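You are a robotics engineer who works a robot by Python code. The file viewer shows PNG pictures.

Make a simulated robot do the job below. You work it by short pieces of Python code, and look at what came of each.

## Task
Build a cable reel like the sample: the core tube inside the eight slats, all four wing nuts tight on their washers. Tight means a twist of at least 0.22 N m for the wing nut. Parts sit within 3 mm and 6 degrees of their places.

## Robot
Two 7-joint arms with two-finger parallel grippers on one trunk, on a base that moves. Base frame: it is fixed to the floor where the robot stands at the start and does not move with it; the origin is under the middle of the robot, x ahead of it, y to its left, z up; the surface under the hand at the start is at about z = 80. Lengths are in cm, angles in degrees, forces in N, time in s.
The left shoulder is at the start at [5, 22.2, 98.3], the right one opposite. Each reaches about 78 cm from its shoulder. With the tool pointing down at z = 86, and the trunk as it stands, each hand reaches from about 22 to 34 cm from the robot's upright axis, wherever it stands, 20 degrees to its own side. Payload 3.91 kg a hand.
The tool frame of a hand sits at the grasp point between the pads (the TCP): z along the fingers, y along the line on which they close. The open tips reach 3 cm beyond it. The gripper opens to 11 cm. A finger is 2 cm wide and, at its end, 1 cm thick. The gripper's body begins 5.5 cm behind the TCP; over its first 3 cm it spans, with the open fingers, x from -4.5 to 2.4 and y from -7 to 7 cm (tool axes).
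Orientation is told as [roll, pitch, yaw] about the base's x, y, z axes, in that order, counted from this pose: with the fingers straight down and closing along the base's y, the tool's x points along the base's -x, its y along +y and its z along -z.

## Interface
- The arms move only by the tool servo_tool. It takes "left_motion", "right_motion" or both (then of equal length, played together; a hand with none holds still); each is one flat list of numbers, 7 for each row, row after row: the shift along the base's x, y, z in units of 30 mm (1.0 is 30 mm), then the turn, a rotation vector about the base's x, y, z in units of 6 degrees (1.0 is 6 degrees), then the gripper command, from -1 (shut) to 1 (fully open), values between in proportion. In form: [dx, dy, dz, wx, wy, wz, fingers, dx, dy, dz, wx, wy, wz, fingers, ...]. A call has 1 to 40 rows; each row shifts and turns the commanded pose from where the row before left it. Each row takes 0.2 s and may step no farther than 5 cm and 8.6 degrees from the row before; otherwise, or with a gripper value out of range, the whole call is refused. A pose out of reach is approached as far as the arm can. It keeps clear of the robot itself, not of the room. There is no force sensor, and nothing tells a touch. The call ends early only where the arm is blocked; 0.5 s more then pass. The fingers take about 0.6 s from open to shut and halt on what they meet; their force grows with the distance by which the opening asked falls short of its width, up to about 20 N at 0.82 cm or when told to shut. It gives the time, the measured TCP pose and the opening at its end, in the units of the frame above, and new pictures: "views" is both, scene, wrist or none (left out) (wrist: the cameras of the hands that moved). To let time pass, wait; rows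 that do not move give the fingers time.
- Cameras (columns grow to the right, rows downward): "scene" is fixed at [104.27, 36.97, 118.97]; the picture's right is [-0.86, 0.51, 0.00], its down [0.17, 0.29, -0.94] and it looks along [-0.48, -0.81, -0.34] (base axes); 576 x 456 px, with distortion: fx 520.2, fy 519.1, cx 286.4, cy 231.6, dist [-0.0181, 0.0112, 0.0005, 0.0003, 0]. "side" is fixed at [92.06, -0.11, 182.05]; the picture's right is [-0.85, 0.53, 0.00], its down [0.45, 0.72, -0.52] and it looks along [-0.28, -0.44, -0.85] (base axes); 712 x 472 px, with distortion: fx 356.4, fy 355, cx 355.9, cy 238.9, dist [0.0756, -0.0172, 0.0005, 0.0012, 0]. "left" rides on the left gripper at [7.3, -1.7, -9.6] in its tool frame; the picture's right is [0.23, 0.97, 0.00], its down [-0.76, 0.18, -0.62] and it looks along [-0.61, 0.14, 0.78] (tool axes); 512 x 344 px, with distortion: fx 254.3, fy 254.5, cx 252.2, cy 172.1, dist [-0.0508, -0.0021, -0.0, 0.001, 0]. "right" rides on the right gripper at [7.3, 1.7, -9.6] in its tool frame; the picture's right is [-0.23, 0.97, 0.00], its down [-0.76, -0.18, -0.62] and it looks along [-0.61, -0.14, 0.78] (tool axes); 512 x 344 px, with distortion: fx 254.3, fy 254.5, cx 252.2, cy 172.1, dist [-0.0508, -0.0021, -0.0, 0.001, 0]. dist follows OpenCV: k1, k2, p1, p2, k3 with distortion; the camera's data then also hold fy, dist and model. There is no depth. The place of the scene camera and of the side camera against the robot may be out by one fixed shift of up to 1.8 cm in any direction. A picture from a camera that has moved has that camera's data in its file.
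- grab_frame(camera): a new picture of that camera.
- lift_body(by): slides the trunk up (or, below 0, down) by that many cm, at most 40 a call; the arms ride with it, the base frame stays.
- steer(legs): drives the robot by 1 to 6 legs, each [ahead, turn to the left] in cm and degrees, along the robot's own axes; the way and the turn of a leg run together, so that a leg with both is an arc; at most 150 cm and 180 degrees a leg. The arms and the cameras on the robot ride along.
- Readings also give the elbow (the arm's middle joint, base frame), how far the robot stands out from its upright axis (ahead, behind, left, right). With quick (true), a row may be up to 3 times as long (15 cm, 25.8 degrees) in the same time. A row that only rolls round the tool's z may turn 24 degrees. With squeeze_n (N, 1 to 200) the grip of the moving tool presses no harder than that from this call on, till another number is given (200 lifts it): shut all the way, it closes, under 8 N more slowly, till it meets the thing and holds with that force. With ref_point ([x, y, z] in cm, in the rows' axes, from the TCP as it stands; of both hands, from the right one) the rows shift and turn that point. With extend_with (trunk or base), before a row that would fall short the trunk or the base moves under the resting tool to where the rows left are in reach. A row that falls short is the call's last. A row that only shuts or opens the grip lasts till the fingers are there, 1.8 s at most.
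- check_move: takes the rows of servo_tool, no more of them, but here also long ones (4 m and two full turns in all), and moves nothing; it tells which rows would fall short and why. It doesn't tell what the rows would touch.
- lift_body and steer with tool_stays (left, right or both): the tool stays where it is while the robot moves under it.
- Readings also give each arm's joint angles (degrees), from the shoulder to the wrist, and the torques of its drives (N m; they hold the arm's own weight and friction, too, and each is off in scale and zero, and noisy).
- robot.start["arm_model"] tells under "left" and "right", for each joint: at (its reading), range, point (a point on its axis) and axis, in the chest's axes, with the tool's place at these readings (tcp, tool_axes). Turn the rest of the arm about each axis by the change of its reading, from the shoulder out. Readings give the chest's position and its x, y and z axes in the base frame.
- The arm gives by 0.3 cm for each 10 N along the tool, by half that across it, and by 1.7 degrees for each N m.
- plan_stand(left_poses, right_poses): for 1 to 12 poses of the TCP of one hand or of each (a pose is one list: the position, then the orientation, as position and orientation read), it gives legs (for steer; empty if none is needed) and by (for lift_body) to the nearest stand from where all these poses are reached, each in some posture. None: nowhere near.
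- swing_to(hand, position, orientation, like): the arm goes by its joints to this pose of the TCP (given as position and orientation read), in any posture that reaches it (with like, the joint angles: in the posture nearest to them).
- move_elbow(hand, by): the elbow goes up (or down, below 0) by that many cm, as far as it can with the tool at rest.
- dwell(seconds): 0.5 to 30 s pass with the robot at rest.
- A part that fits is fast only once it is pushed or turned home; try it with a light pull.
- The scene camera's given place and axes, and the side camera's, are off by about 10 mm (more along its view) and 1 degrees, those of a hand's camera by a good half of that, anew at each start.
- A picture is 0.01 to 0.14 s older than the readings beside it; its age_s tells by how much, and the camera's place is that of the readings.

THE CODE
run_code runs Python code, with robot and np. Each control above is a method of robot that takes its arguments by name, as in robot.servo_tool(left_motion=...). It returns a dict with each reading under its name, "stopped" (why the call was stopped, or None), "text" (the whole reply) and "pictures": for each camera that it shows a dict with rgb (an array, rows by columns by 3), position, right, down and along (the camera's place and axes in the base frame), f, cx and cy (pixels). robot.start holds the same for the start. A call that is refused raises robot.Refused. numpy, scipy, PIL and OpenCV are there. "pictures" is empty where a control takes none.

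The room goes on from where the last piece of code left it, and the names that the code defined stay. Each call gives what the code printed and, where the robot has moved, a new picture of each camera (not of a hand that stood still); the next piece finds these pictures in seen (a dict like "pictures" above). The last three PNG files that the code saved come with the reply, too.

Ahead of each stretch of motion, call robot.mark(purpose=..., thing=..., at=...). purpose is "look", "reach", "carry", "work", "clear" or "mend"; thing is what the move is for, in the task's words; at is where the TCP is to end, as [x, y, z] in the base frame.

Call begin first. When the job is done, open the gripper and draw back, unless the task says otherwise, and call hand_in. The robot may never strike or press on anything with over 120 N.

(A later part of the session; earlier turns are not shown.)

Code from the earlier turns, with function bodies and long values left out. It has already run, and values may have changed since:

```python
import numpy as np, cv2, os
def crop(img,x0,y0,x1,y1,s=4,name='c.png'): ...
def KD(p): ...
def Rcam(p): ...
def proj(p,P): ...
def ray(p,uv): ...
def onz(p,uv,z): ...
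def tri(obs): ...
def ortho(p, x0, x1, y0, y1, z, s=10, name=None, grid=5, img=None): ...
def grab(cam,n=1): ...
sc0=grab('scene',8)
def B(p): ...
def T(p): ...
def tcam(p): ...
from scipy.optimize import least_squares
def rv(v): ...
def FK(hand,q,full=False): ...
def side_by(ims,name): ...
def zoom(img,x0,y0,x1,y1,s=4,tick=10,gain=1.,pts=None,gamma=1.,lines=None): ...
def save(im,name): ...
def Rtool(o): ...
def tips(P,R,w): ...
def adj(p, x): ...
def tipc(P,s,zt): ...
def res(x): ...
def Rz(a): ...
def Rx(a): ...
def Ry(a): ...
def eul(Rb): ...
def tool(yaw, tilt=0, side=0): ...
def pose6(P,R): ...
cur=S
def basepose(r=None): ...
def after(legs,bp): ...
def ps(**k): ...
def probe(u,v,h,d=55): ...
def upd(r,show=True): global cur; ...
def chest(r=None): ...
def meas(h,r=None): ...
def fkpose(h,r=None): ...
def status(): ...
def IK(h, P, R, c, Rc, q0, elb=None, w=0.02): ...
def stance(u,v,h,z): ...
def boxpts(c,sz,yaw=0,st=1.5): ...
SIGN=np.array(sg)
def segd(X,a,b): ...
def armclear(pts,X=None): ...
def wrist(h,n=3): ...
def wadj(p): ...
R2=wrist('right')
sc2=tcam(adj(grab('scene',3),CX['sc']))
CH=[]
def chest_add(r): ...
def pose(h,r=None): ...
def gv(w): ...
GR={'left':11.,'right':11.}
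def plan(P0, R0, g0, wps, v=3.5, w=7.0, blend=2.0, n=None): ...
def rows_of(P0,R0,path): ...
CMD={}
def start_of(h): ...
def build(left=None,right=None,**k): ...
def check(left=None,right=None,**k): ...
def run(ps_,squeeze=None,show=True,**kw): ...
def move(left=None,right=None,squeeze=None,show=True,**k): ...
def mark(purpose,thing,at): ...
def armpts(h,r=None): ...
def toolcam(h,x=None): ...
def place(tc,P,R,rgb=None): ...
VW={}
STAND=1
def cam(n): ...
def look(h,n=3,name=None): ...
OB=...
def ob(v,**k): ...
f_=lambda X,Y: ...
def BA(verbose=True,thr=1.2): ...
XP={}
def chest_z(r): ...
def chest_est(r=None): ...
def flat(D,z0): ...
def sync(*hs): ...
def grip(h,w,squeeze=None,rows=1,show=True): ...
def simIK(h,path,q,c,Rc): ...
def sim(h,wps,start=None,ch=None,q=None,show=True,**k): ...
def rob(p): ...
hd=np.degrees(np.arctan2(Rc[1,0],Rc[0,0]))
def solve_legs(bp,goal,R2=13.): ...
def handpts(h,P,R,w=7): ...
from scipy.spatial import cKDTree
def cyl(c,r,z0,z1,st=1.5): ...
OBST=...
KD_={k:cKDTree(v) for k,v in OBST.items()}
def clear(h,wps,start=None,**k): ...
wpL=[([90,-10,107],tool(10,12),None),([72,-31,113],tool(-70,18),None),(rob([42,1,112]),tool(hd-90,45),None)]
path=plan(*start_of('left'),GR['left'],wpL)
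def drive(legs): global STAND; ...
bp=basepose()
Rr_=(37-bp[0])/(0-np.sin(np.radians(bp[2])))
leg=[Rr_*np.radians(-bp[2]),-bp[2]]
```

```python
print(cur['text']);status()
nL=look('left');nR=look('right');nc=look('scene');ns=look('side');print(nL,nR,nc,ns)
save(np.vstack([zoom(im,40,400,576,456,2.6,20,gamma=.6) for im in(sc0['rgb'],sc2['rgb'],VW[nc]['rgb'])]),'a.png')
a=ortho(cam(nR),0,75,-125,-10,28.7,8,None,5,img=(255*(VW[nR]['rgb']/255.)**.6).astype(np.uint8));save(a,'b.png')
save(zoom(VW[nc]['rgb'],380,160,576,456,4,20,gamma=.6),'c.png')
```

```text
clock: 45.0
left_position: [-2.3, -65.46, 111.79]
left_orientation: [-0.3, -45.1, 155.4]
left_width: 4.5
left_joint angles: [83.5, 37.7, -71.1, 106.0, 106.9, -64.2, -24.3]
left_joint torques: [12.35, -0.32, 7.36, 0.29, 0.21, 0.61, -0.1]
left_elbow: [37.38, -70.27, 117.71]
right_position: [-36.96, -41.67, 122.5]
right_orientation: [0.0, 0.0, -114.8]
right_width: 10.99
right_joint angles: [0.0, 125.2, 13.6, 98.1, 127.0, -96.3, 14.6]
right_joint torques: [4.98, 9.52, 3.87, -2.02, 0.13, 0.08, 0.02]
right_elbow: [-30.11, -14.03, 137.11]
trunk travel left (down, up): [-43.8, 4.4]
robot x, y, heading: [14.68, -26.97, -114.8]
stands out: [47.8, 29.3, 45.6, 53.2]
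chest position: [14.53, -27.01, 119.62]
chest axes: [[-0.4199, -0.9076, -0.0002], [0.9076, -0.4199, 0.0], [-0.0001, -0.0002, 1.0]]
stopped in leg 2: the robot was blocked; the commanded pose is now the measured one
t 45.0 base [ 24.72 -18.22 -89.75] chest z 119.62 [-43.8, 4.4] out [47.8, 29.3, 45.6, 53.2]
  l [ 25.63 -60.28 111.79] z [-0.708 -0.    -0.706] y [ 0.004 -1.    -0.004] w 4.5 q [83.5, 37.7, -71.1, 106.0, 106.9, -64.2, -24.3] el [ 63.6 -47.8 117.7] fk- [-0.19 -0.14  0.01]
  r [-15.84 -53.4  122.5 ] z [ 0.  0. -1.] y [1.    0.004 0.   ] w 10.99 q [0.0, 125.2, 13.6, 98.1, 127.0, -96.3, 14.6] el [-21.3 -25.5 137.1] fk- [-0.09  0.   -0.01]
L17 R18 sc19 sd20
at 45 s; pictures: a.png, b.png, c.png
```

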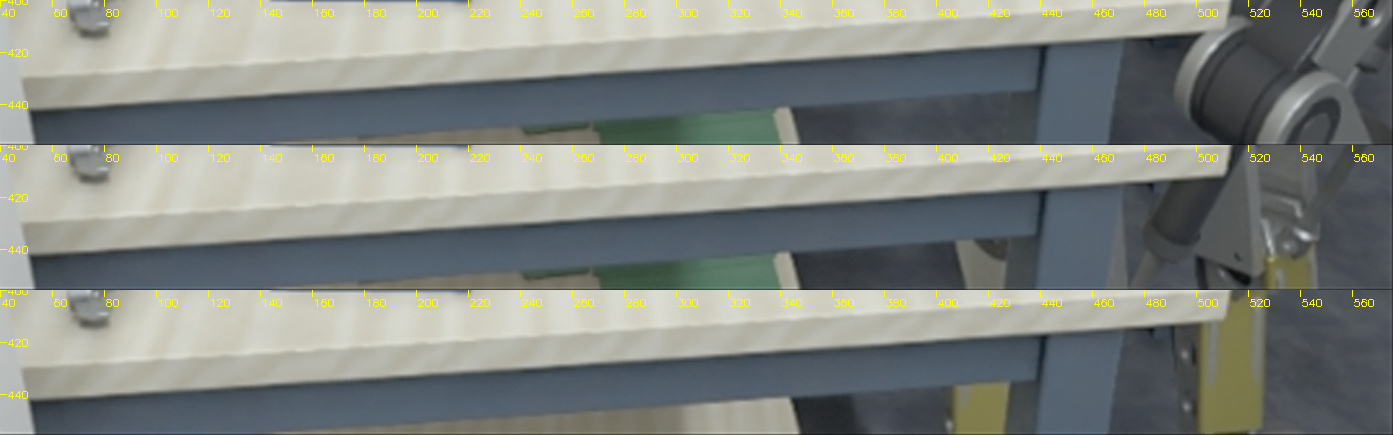

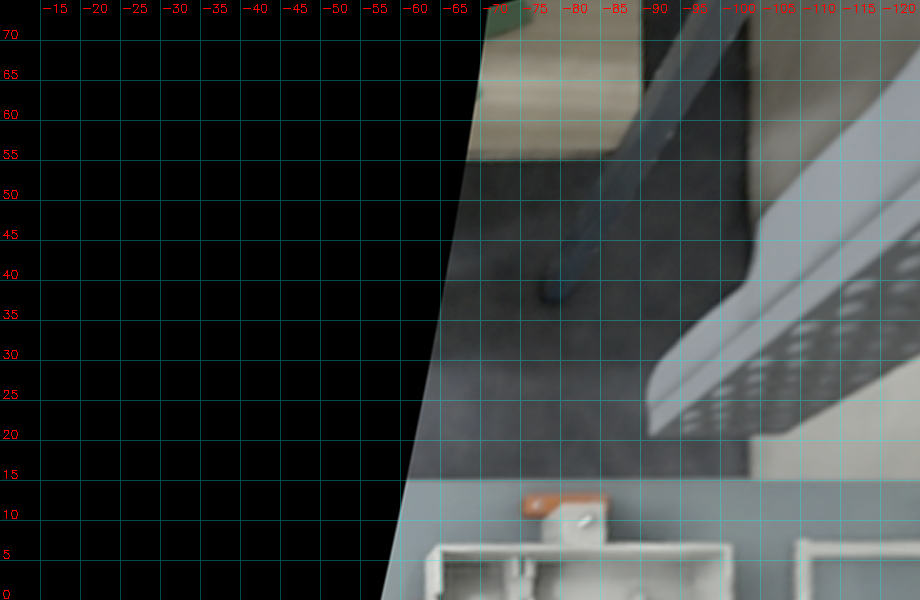

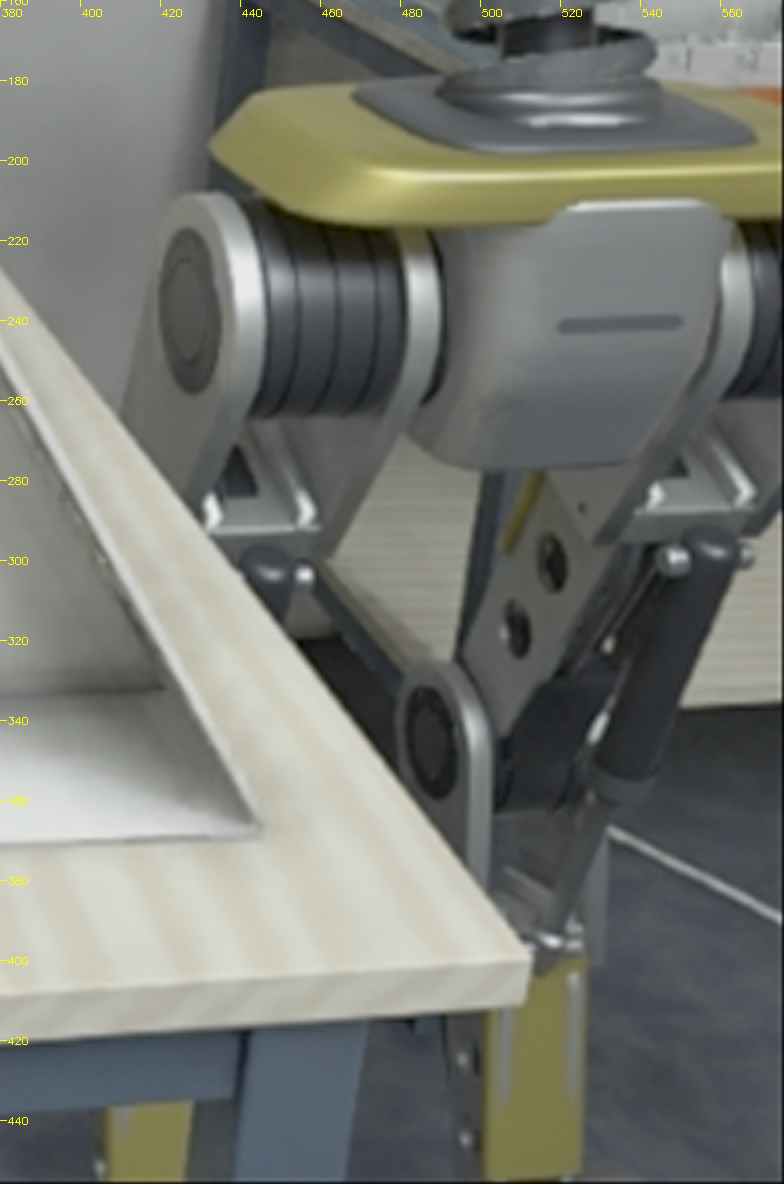

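```python
sync()
wp=[([-3,-58,116],tool(0,2),None)]
sim('right',wp)
mark('look','green blank on the low shelf',[-3,-58,116])
move(right=wp)
n=look('right',6);print(n)
g=lambda n_:(255*(VW[n_]['rgb']/255.)**.6).astype(np.uint8)
save(zoom(VW[n]['rgb'],0,0,512,260,2.8,20,gamma=.6),'a.png')
VW['R2']=dict(cam='right',rgb=R2['rgb'],stand=1)
def pose_raw(h,r): 
    c,Rc=chest(r);P,R=FK(h,r[h+'_joint angles']);return c+Rc@P,Rc@R
VW['R2']['P'],VW['R2']['R']=pose_raw('right',R2['reading'])
save(np.vstack([ortho(cam(k),40,110,-95,15,28.9,8,None,10,img=g(k)) for k in('R2',n)]),'b.png')
```

```text
right 15 rows; end q [-27. 130.  38. 106. 126. -83. -53.] maxerr 0.02 min [-27. 124.  14.  98. 126. -96. -53.] max [ -0. 130.  38. 106. 127. -83.  13.] el [-20. -34. 137.] sign 57.2
  r at [ -3.04 -57.96 116.08] err [-0.04  0.04  0.08] [0.2 0.2 0. ] w 10.99 q [-27.5, 129.6, 38.6, 106.0, 125.9, -83.7, -53.3] el [-20.  -34.1 136.6]
  t 48.7 rows 15 chest z 119.62
R21
at 49 s; pictures: scene, right, side, a.png, b.png
```

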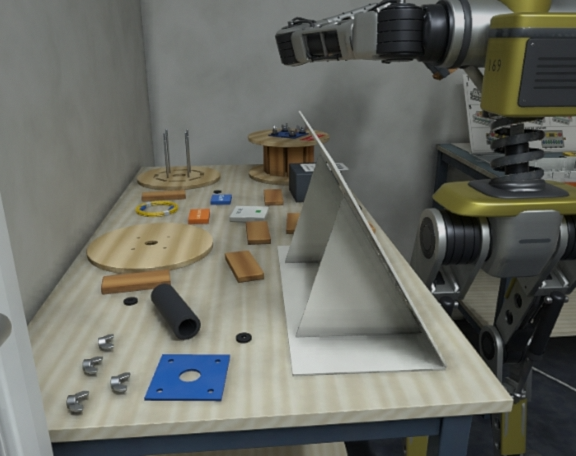

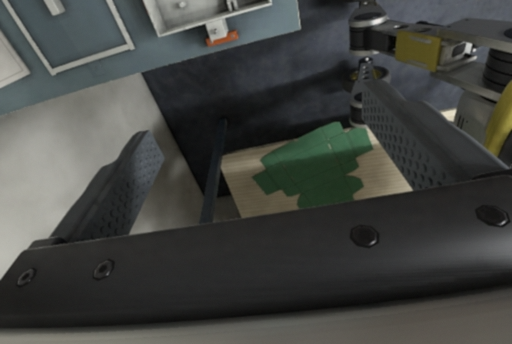

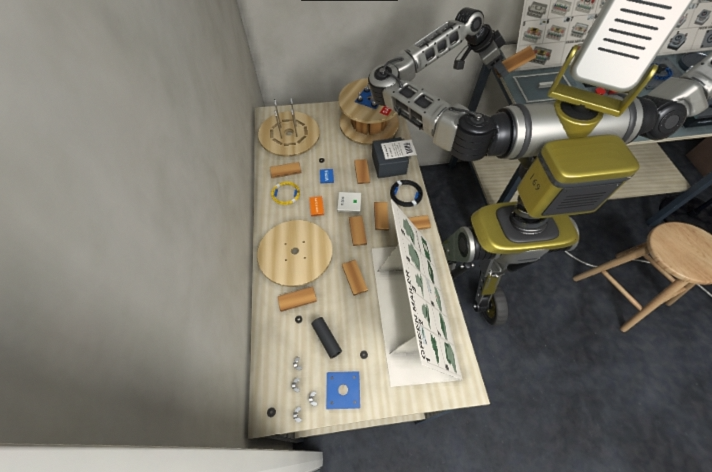

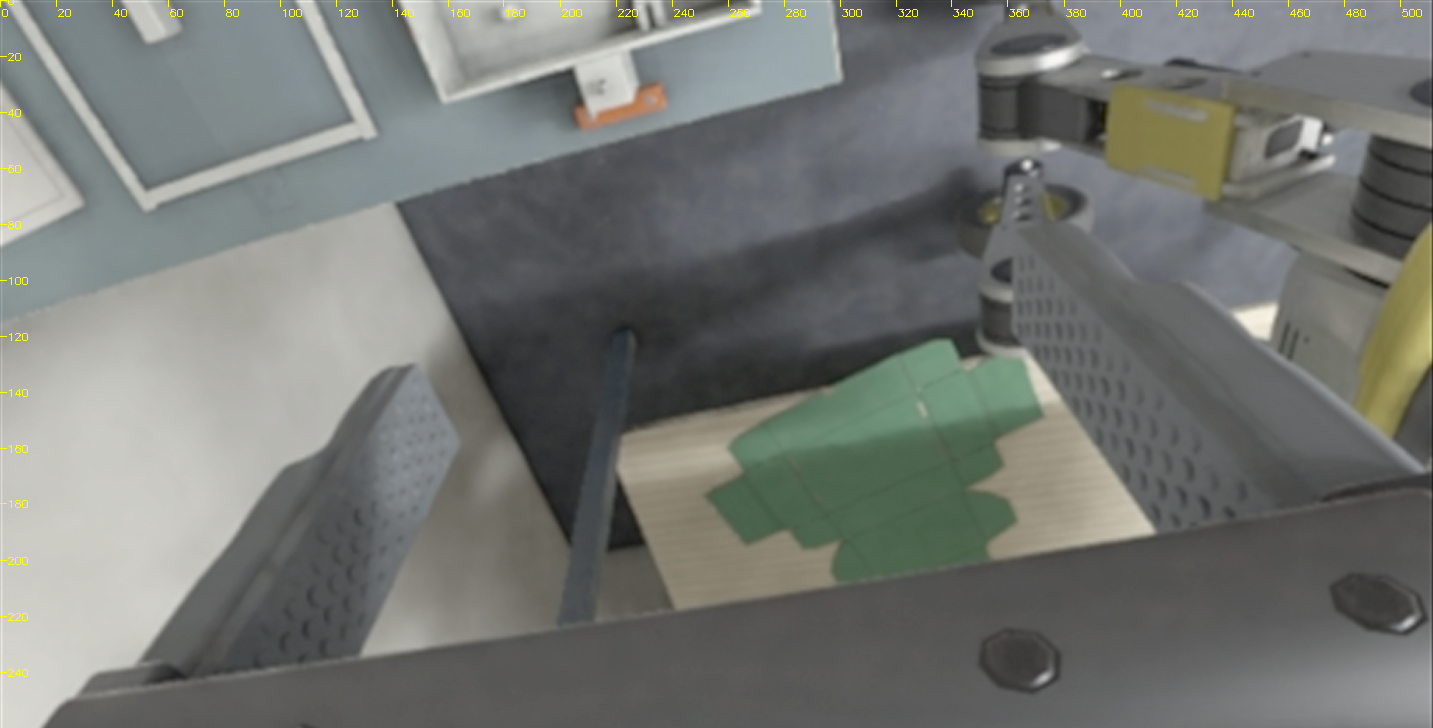

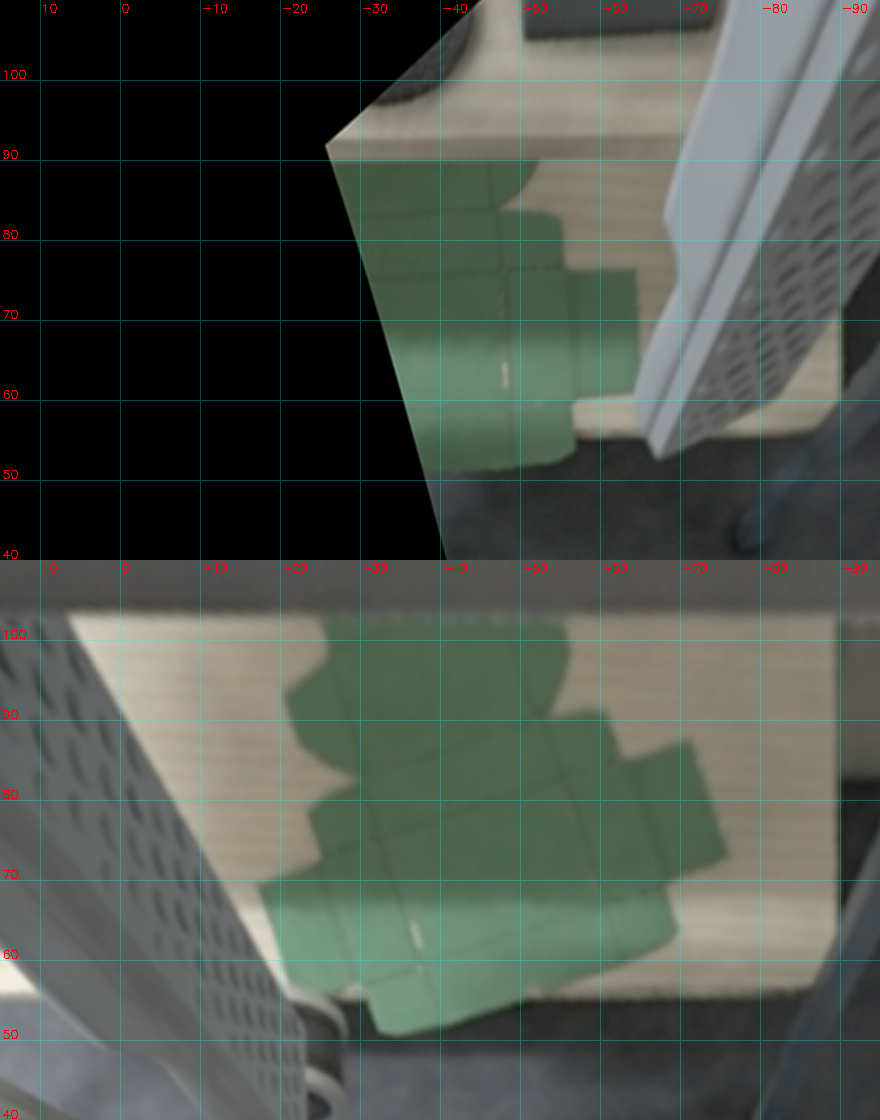

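```python
sync();P,R=pose('left')
mark('carry','slat',P+[0,0,5.5])
move(left=[(P+[0,0,5.5],R,None)])
# lowest points of both arms that will pass over the sign while turning
for h in('left','right'):
    X=handpts(h,*pose(h),w=cur[h+'_width']);a=armpts(h);print(h,X[:,2].min().round(1),a[[3,5],2].round(1))
mark('mend','green blank: draw the base away from it',pose('left')[0])
drive([[-2.5,0]])
mark('reach','lower flange',[95.5,-72.6,94])
drive([[0,149.8]]);status()
```

```text
l at [ 25.54 -60.21 117.47] err [0.   0.13 0.12] [-0.1  0.1 -0.1] w 4.5 q [89.0, 35.8, -67.1, 103.2, 111.0, -69.8, -21.6] el [ 63.1 -48.3 120. ]
  t 49.8 rows 4 chest z 119.62
left 114.6 [120.  130.9]
right 113.0 [136.6 135. ]
base [ 24.32 -16.14 -89.55] t 50.9 None
base [ 24.26 -15.61  60.05] t 57.3 None
t 57.3 base [ 24.26 -15.61  60.05] chest z 119.54 [-43.8, 4.4] out [47.6, 29.3, 45.0, 51.8]
  l [ 45.1   20.87 117.45] z [ 0.61  -0.358 -0.707] y [ 0.502  0.865 -0.004] w 4.5 q [88.9, 35.8, -67.1, 103.2, 110.9, -69.8, -21.7] el [  7.1  29.4 120. ] fk- [ 0.12 -0.01 -0.18]
  r [ 68.81   4.4  116.1 ] z [-0.028  0.014 -1.   ] y [-0.505 -0.863  0.002] w 10.99 q [-27.5, 129.5, 38.5, 106.0, 125.8, -83.6, -53.3] el [ 70.5 -24.5 136.2] fk- [ 0.01  0.05 -0.19]
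at 57 s; pictures: scene, right, left, side
```

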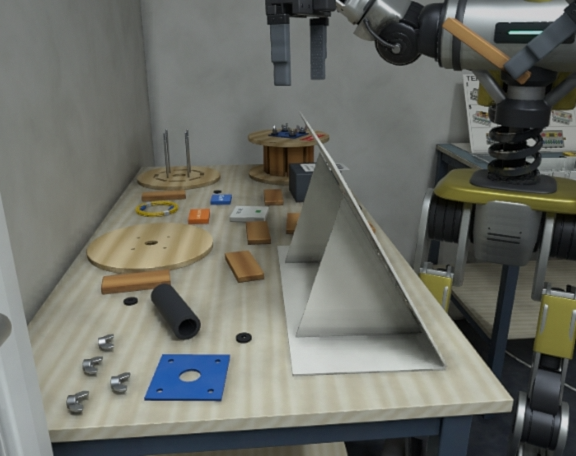

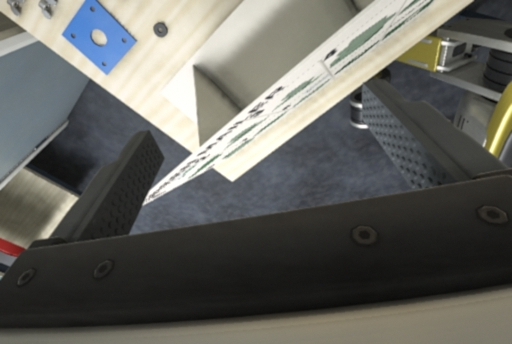

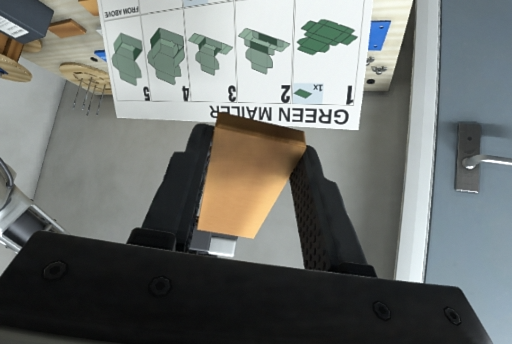

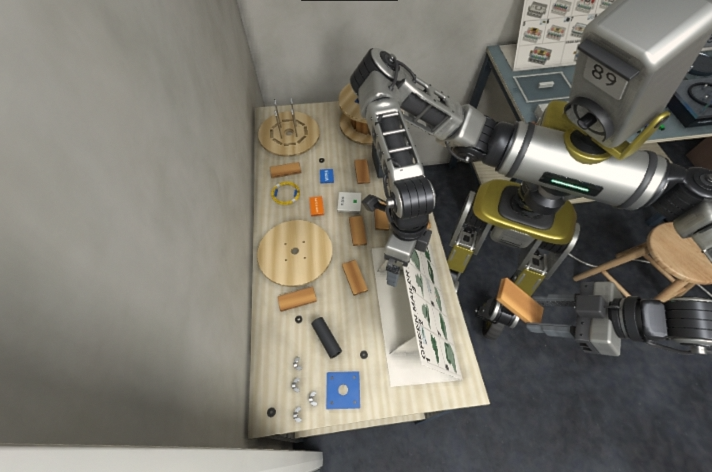

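```python
sync()
nA=look('right')
wp=[([80,-6,112],tool(90),None),([86,-22,103],tool(20),None)]
q,e=sim('right',wp);clear('right',wp)
wp2=[([85,-42,102],tool(-20,8),None),([82.5,-59,102],tool(-45,18),None)]
q,e=sim('right',wp2,start=e,q=q);clear('right',wp2,start=(np.array([86,-22,103]),tool(20)))
Rg=tool(-45,50);G=np.array([95.6,-72.65,92.6]);Pg=G-Rg[:,2]*2
wp3=[(Pg-Rg[:,2]*4+[0,0,3],Rg,None),(Pg,Rg,None)]
q,e=sim('right',wp3,start=e,q=q)
mark('reach','lower flange',Pg)
move(right=wp);nB=look('right',4)
move(right=wp2);nC=look('right',4);print(nA,nB,nC)
save(zoom(VW[nB]['rgb'],0,0,512,260,2.8,20),'a.png');save(zoom(VW[nC]['rgb'],0,0,512,260,2.8,20),'b.png')
```

```text
right 21 rows; end q [ 34. 119. -53. 103. 111. -70.  29.] maxerr 0.01 min [-27.  99. -53. 103. 102. -98. -52.] max [ 34. 129.  38. 107. 125. -70.  29.] el [ 67. -41. 131.] sign 15.9
right {'sign': 4.7, 'dbox': 30.4, 'sample': 40.7, 'wall': 18.7, 'zmin': 100.0}
right 13 rows; end q [  50.  144. -104.   87.  116.  -44.   41.] maxerr 0.02 min [  34.  120. -104.   87.  111.  -69.   30.] max [ 50. 144. -55. 105. 116. -44.  41.] el [ 54. -48. 134.] sign 17.1
right {'sign': 11.3, 'dbox': 17.5, 'sample': 9.0, 'wall': 18.8, 'zmin': 98.8}
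right 9 rows; end q [  76.  115. -144.   45.   98.  -10.   60.] maxerr 0.02 min [  38.  113. -144.   45.   83.  -42.   41.] max [  76.  143. -104.   86.  115.   -1.   93.] el [ 64. -46. 121.] sign 18.3
  r at [ 85.95 -22.01 102.88] err [-0.05 -0.01 -0.12] [ 0.2 -0.1 -0.1] w 10.99 q [32.8, 119.1, -53.0, 103.0, 111.3, -69.6, 28.8] el [ 66.3 -41.7 131.3]
  t 62.0 rows 21 chest z 119.44
  r at [ 82.33 -59.1  101.86] err [-0.17 -0.1  -0.14] [0.2 0.3 0. ] w 10.99 q [50.3, 143.5, -104.3, 86.4, 116.7, -44.0, 40.1] el [ 54.2 -47.7 133.9]
  t 65.2 rows 13 chest z 119.85
R22 R23 R24
at 65 s; pictures: scene, right, side, a.png, b.png
```

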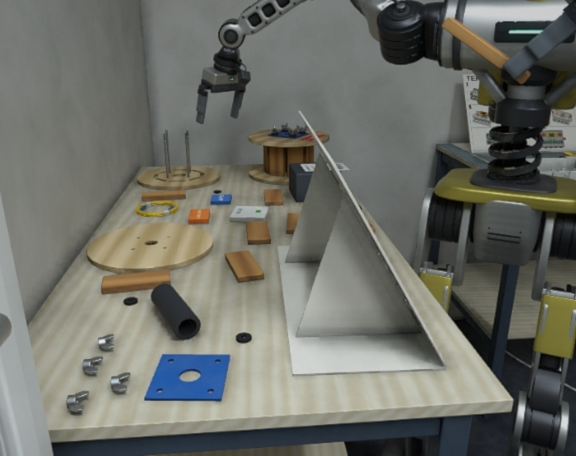

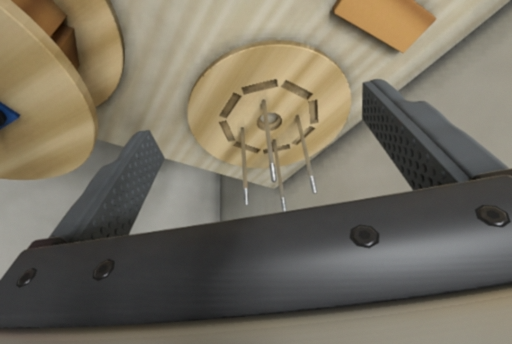

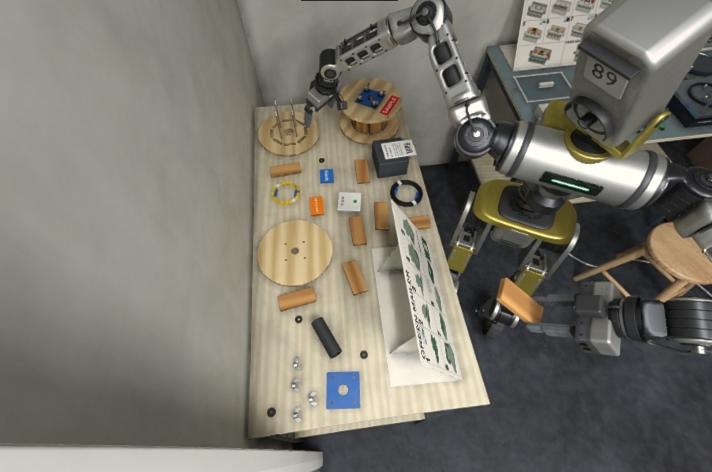

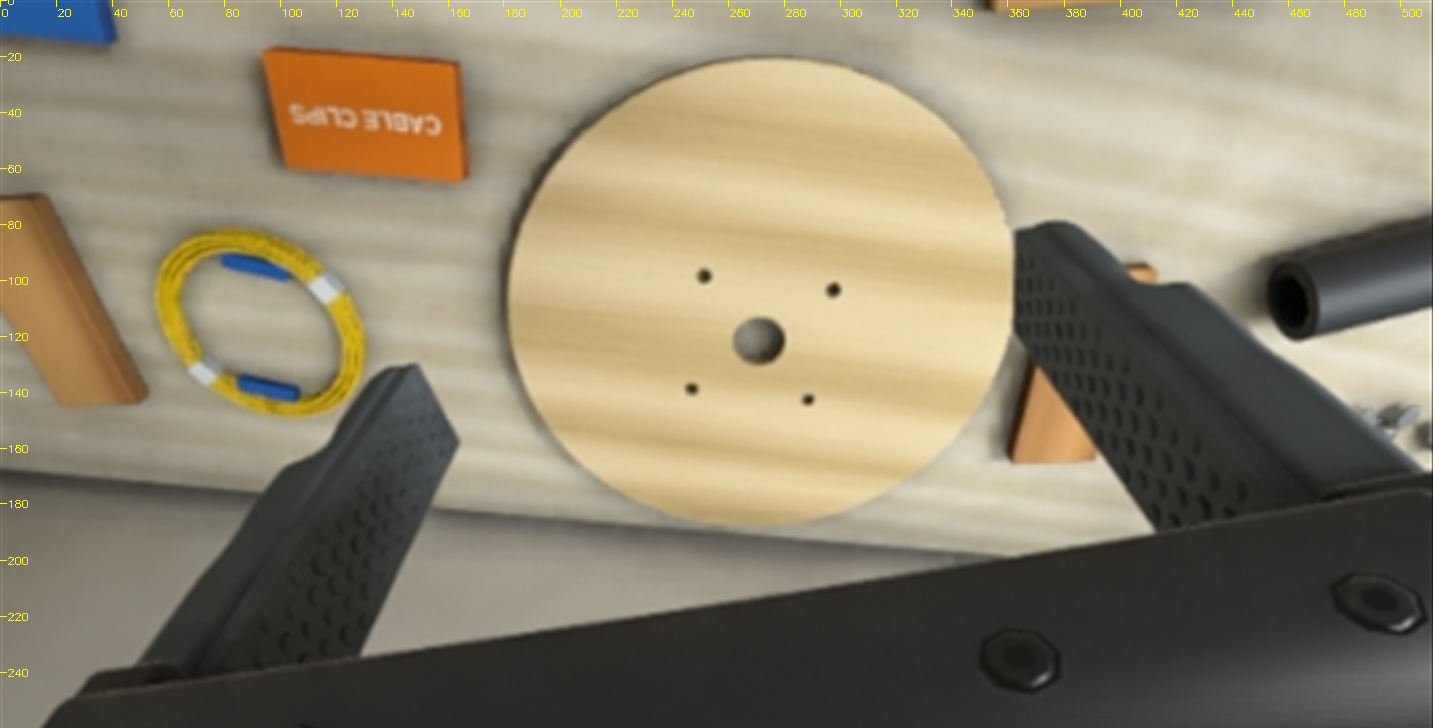

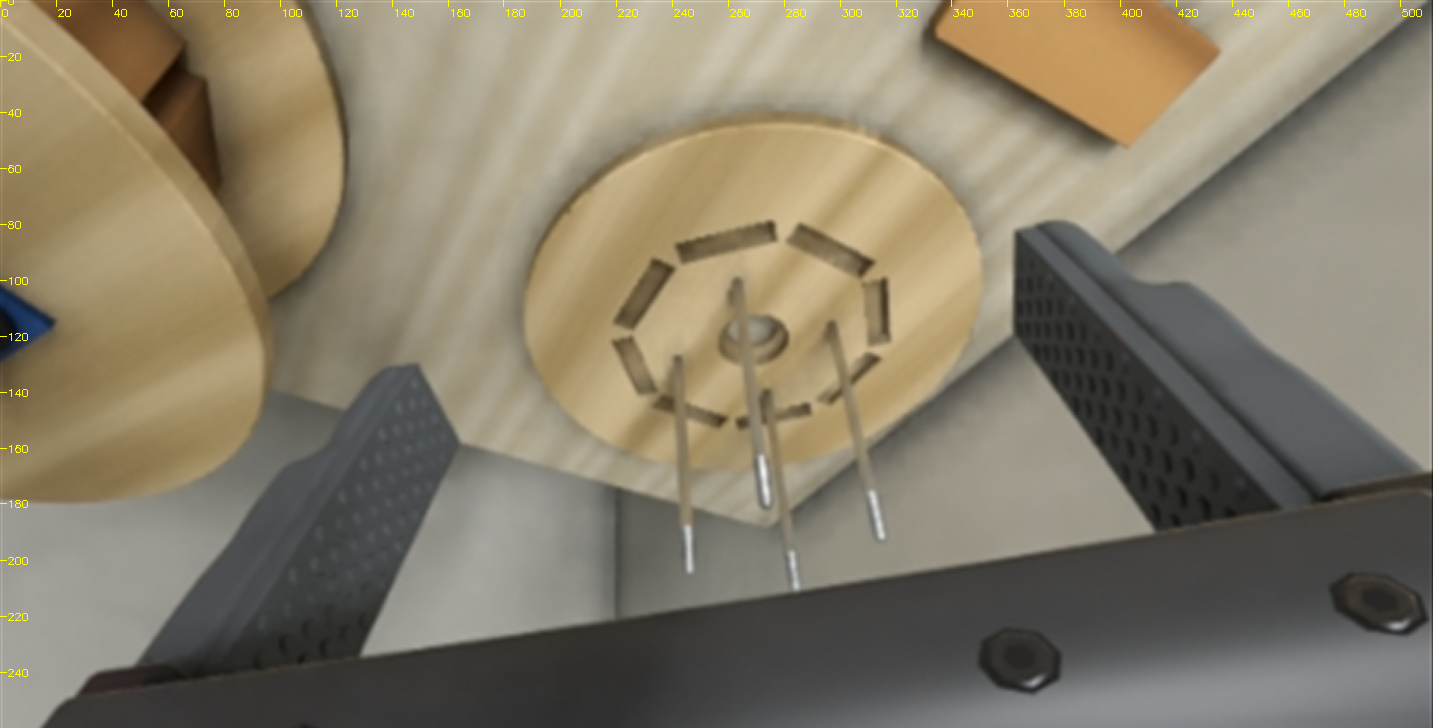

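```python
from scipy.ndimage import map_coordinates,gaussian_filter
def edges(p,X,Xn,k=3,pol=0,sig=.6,chan=None):
    # X: points, Xn: neighbours along the curve; returns uv, normal, offset to the strongest edge, strength
    uv=proj(p,X);t=proj(p,Xn)-uv;t/=np.linalg.norm(t,axis=1)[:,None]+1e-9;nn=np.c_[t[:,1],-t[:,0]]
    s=np.arange(-k-1,k+1.01,.25);pp=uv[:,None,:]+s[None,:,None]*nn[:,None,:]
    img=p['rgb'].astype(float)
    chs=[img@np.array(chan)] if chan is not None else [img[...,i] for i in range(3)]
    G=np.array([np.gradient(gaussian_filter(map_coordinates(c,[pp[...,1],pp[...,0]],order=3,mode='nearest'),(0,sig*4)),.25,axis=1) for c in chs])
    g=np.sqrt((G**2).mean(0))
    if pol: g=g*(np.sign(G.sum(0))==pol)
    g=g[:,4:-4];s=s[4:-4];i=np.clip(g.argmax(1),1,len(s)-2);r=np.arange(len(i));a,b,c=g[r,i-1],g[r,i],g[r,i+1]
    off=s[i]+.25*np.clip(.5*(a-c)/(a-2*b+c-1e-9),-1,1)
    H,W=img.shape[:2];ok=(uv[:,0]>2)&(uv[:,0]<W-3)&(uv[:,1]>2)&(uv[:,1]<H-3)&(np.abs(off)<k-.2)
    return uv,nn,off,b*ok
def fit_edges(curves,x0,ks=(4,2.5,1.5),minG=2.,prior=None,show=True,scale=.3):
    # curves(x) -> list of (cam, X, Xn[, pol])
    x=np.array(x0,float)
    for k in ks:
        E=[edges(c[0],c[1],c[2],k,c[3] if len(c)>3 else 0) for c in curves(x)]
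        def res(y):
            r=[]
            for c,(uv,nn,off,st) in zip(curves(y),E):
                m=st>minG;r.append((((proj(c[0],c[1])-uv)*nn).sum(1)-off)[m]/scale)
            if prior is not None: r.append(prior(y))
            return np.concatenate(r)
        s=least_squares(res,x,loss='cauchy');x=s.x
    if show: print('  fit',x.round(3),'n',len(s.fun),'med px',round(float(np.median(np.abs(s.fun)))*scale,2))
    return x
def circ(c,r,a0=0,a1=360,n=60,R=np.eye(3)):
    a=np.radians(np.linspace(a0,a1,n,endpoint=False));f=lambda a:np.array(c)+np.c_[r*np.cos(a),r*np.sin(a),0*a]@R.T
    return f(a),f(a+.01)
def seg(a,b,n=10,m=.12):
    a,b=np.array(a,float),np.array(b,float);t=np.linspace(m,1-m,n)[:,None];return a+(b-a)*t,a+(b-a)*(t+.01)
def blob(n,uv,r=4,dark=True):
    img=VW[n]['rgb'].astype(float).mean(2);u,v=uv
    for i in range(4):
        y,x=np.mgrid[int(v)-r-2:int(v)+r+4,int(u)-r-2:int(u)+r+4];d=np.hypot(x-u,y-v);I=img[y,x]
        bg=np.median(I[(d>r)&(d<r+2)]);w=np.clip((bg-I) if dark else (I-bg),0,None)*(d<=r);w=np.clip(w-.3*w.max(),0,.4*w.max())
        u,v=(w*x).sum()/w.sum(),(w*y).sum()/w.sum()
    return (round(u,2),round(v,2))
ob('R23',f2=blob('R23',(251.5,98.5)),f4=blob('R23',(297.7,103.6)),f1=blob('R23',(247,139)),f3=blob('R23',(288.5,142.7)))
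ob('R22',W2=blob('R22',(161,30),9),p1=blob('R22',(106,55),3),p2=blob('R22',(129,43),3),p3=blob('R22',(71,31),3),p4=blob('R22',(92,11),3))
for k in('W2','p1','p2','p3','p4'): print(k,OB[k]['R22'],proj(cam('R22'),XP[k]).round(1))
save(zoom(VW['R22']['rgb'],0,0,260,130,5,20),'a.png')
p=cam('R23')
x=fit_edges(lambda x:[(p,*circ([x[0],x[1],81.22],x[2],-100,60)),(p,*circ([x[0],x[1],81.22],x[2],120,250))],[95.3,-18.4,12])
x=fit_edges(lambda x:[(p,*circ([x[0],x[1],81.22],x[2],n=30))],[95.3,-18.4,1.3])
print(onz(p,[OB[k]['R23'] for k in('f1','f2','f3','f4')],81.22).round(2))
save(ortho(p,88,102,-26,-11,81.22,60,None,0),'b.png')
save(ortho(cam('R24'),82,110,-87,-59,81.25,35,None,2),'c.png')
```

```text
W2 (np.float64(160.31), np.float64(28.97)) [[159.8  28.8]]
p1 (np.float64(99.13), np.float64(50.93)) [[91.5  8.3]]
p2 (np.float64(123.34), np.float64(40.45)) [[123.3  39.6]]
p3 (np.float64(72.34), np.float64(35.68)) [[72.2 34.9]]
p4 (np.float64(91.5), np.float64(8.79)) [[103.2  63.1]]
  fit [ 95.297 -18.489  11.915] n 117 med px 0.1
  fit [ 95.323 -18.535   1.249] n 30 med px 0.06
[[ 98.3  -21.44  81.22]
 [ 92.38 -21.48  81.22]
 [ 98.25 -15.53  81.22]
 [ 92.34 -15.57  81.22]]
at 65 s; pictures: a.png, b.png, c.png
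```

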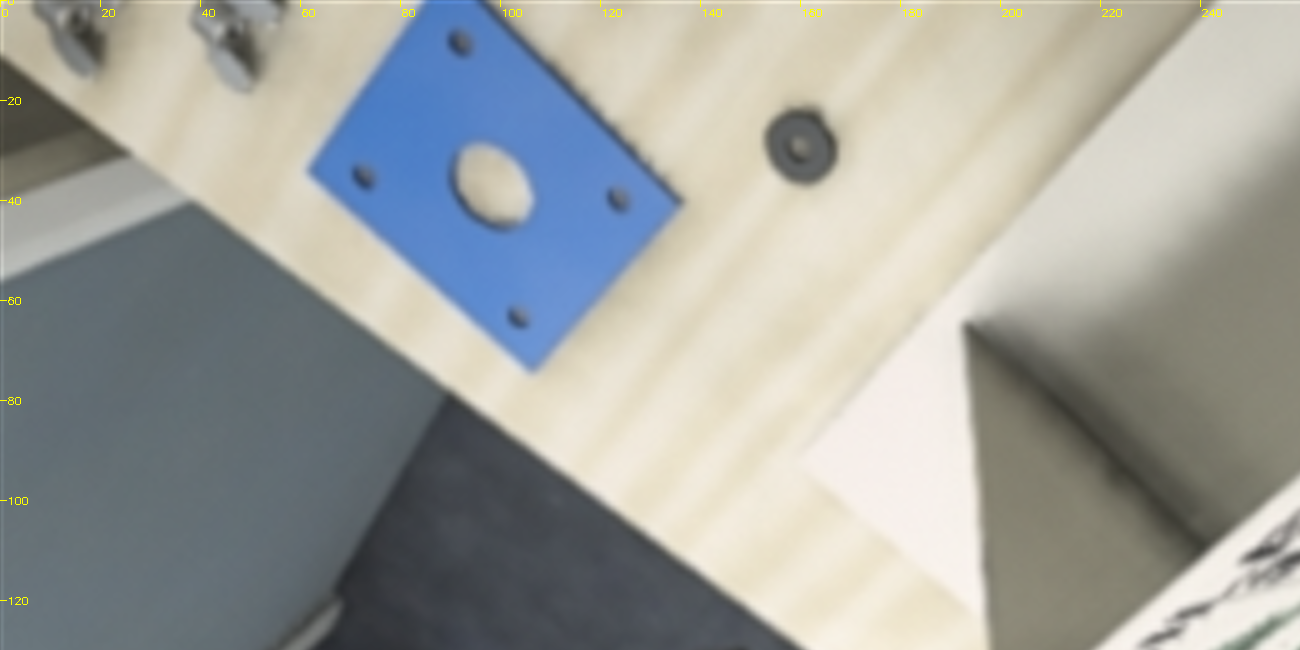

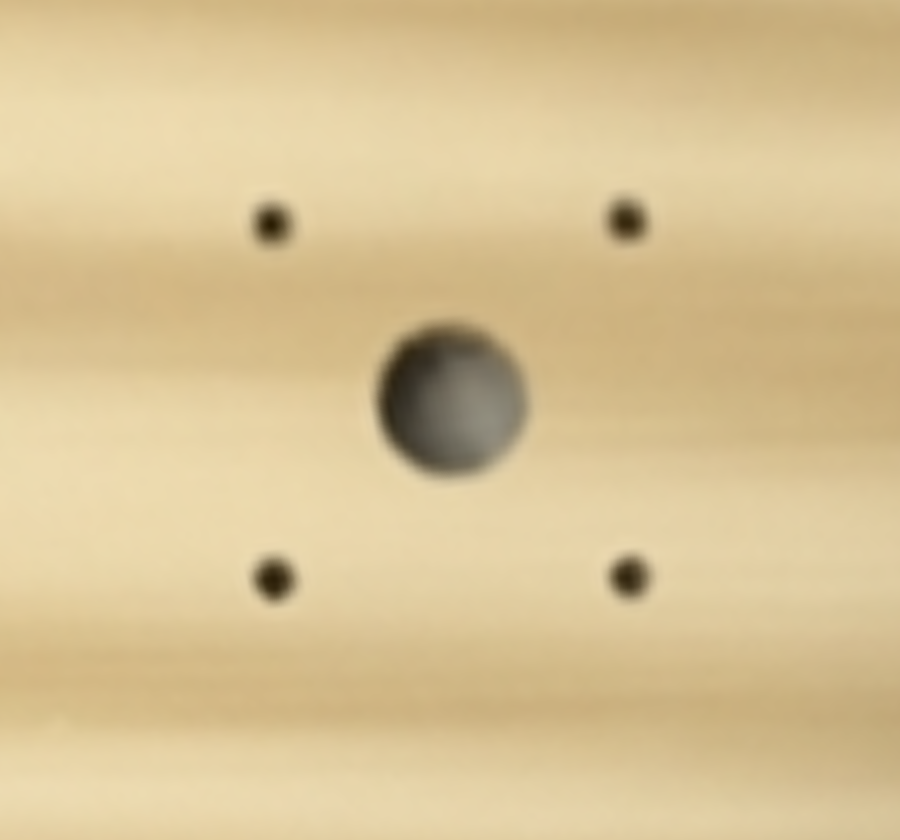

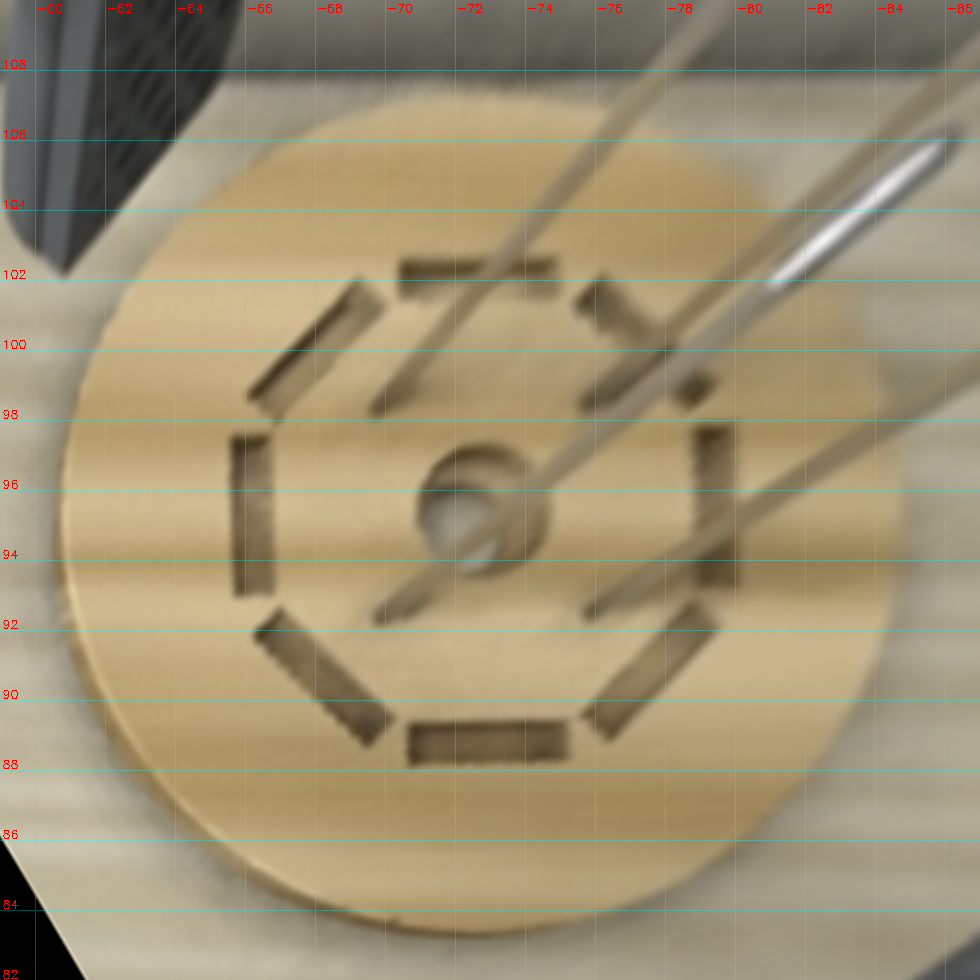

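```python
ob('R22',p1=blob('R22',(91.5,8.5),3),p4=blob('R22',(103.5,63.5),3),sgBL=(161,91))
ob('R24',r1=(284.5,212),r2=(246.3,204.3));OB['r1'].pop('R24')
BA()
def slot_curves(p,c,yaw,L=4.65,W=1.16,rad=6.65,ks=range(8),R=None,which=(0,1,2,3)):
    out=[]
    for k in ks:
        Rk=Rz(yaw+45*k) if R is None else R@Rz(45*k)
        q=[np.array(c)+Rk@[rad+a*W/2,b*L/2,0] for a,b in((-1,-1),(1,-1),(1,1),(-1,1))]
        for i in which: out.append((p,*seg(q[i],q[(i+1)%4],8 if i%2 else 3,.15 if i%2 else .3)))
    return out
p=cam('R24')
x=fit_edges(lambda x:slot_curves(p,[x[0],x[1],81.25],x[2],x[3],x[4],x[5]),[95.4,-72.8,.7,4.6,1.15,6.65],ks=(2.5,1.5,1.2))
LF=np.array([x[0],x[1],81.25]);LFyaw=x[2]
for k,uv in zip((135,225,45),[(273.5,181.5),(246.3,204.3),(314.6,192.8)]):
    b=LF+Rz(LFyaw+k)@[4.2,0,0];zs=np.linspace(92,96,81);e=np.linalg.norm(proj(p,[[b[0],b[1],z] for z in zs])-uv,axis=1);print(k,b.round(2),zs[e.argmin()].round(2),e.min().round(2))
```

```text
cost 41.4 {'zt': 2.75, 'z0': 80.13, 'hw': 0.94} [0.23 0.23 0.03]
left [-0.13 -0.56  0.37  0.09  0.22 -0.34] +- [0.04 0.16 0.19 0.14 0.1  0.1 ]
right [ 0.07  0.61  1.15 -0.19 -0.46 -0.06] +- [0.06 0.16 0.2  0.12 0.15 0.13]
sd [ 0.63 -0.17  0.   -0.81  0.08 -0.11] +- [0.53 0.45 0.24 0.2  0.26 0.15]
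sc [ 1.68  0.58 -0.28 -0.29 -0.44 -0.05] +- [0.23 0.27 0.19 0.09 0.14 0.15]
stands [[0.0, -0.0, 0.01, 0.02], [-0.0, -0.01, -0.0, -0.04], [0.01, 0.02, -0.01, -0.0]]
  resid sgBL R22 [-1.4  0.5]
  resid S8b L3 [1.9 0.9]
  fit [ 95.39  -72.796   0.944   4.615   1.221   6.613] n 170 med px 0.09
135 [ 92.37 -69.88  81.25] 94.3 0.22
225 [ 92.47 -75.81  81.25] 94.3 0.3
45 [ 98.31 -69.78  81.25] 94.3 0.12
at 65 s; pictures: none, as the robot has not moved
```

```python
sync('right')
Rg=tool(-44.1,50);G=np.array([95.39,-72.8,92.7]);Pg=G-Rg[:,2]*1.5
wp3=[(Pg+Rz(-44.1)@[-5,0,2.5],tool(-44.1,45),None),(Pg,Rg,None,.6)]
sim('right',wp3,v=2.5,w=6);clear('right',wp3);r=check(right=wp3,v=2.5,w=6)
if 'every row' in r['text']:
    move(right=wp3,v=2.5,w=6)
    n=look('right');print(n);save(zoom(VW[n]['rgb'],60,0,460,260,3.5,20),'a.png')
```

```text
right 12 rows; end q [  82.  116. -144.   41.  102.  -11.   50.] maxerr 0.01 min [  49.  116. -144.   41.   98.  -43.   41.] max [  82.  143. -105.   86.  116.   -5.   70.] el [ 64. -47. 120.] sign 18.3
right {'sign': 31.9, 'dbox': 16.8, 'sample': 8.4, 'wall': 8.4, 'zmin': 90.8}
12 rows: every row is in reach
  r at [ 94.57 -71.97  93.81] err [0.   0.03 0.14] [-0.  -0.2 -0.2] w 10.99 q [79.2, 116.5, -142.0, 42.9, 100.2, -11.2, 52.1] el [ 63.8 -46.8 120. ]
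  t 68.3 rows 12 chest z 119.22
R25
at 68 s; pictures: scene, right, side, a.png
```

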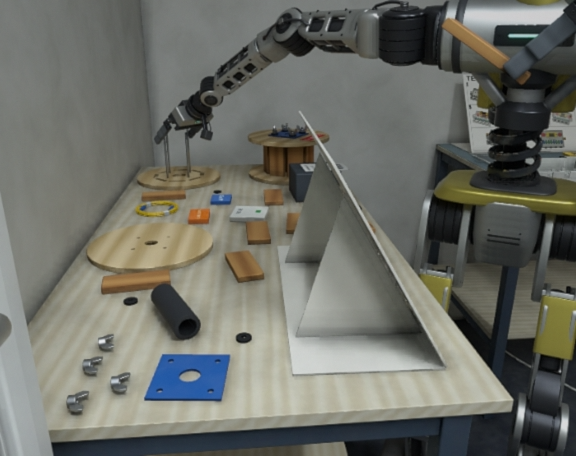

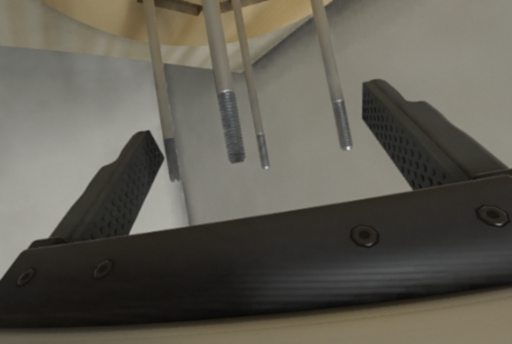

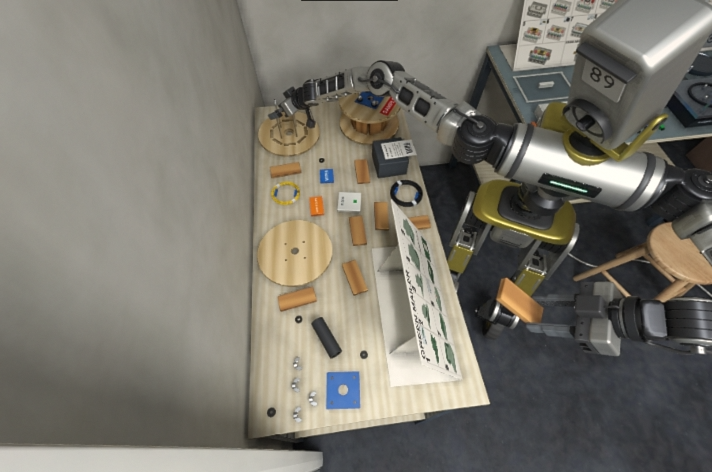

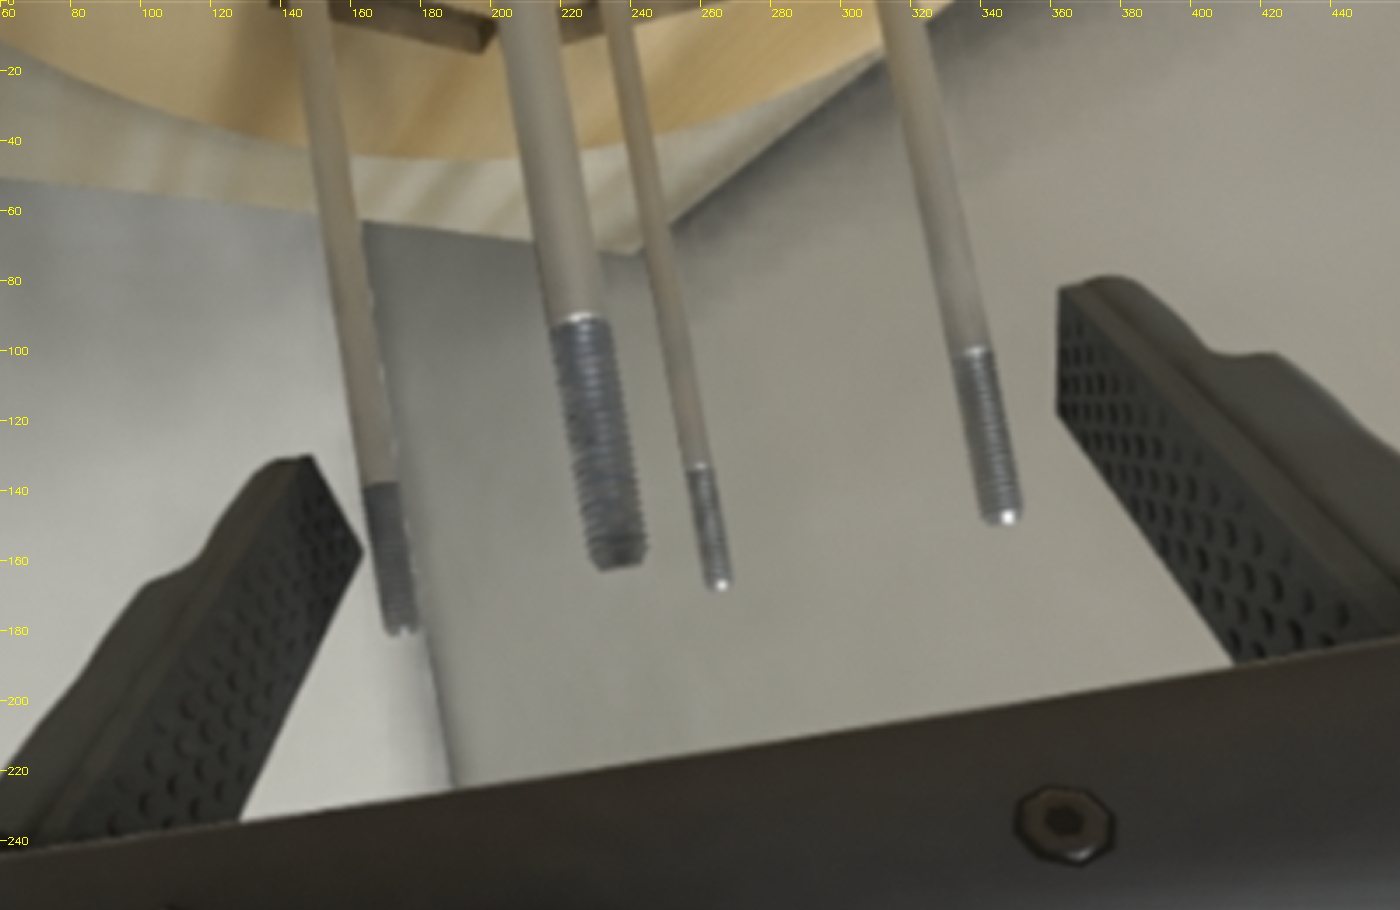

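```python
p=cam('R25')
tp=np.array([LF+Rz(LFyaw+k)@[4.2,0,13.05] for k in(135,225,45,315)]);print(proj(p,tp).round(1))
ob('R25',ra=(236.5,162),r2=(174.4,181),rc=(346.3,149.3),r1=(265.7,168.3));ob('R24',ra=(273.5,181.5),rc=(314.6,192.8))
w=grip('right',0.)
assert 8.5<w<9.3
mark('carry','lower flange',[93,-20,95])
P,R=CMD['right']
move(right=[(P+[-.3,.2,.8],R,None)],v=1)
n=look('right');print(n,cur['right_joint torques'],meas('right')[0].round(2));save(zoom(VW[n]['rgb'],60,0,460,260,3.5,20),'a.png')
```

```text
[[239.8 163. ]
 [177.1 181.8]
 [347.7 149.8]
 [266.8 168.4]]
  grip right 8.93 t 69.2 err [0.11 0.09 0.14]
  r at [ 94.35 -71.72  94.5 ] err [0.08 0.08 0.04] [ 0.1 -0.1 -0.1] w 8.93 q [76.5, 118.8, -136.0, 46.2, 93.0, -13.0, 56.2] el [ 63.  -47.5 120.5]
  t 70.3 rows 3 chest z 119.0
R26 [-7.82, 4.83, 2.03, -4.64, -0.23, 1.04, 0.06] [ 94.27 -71.79  94.45]
at 70 s; pictures: scene, right, side, a.png
```

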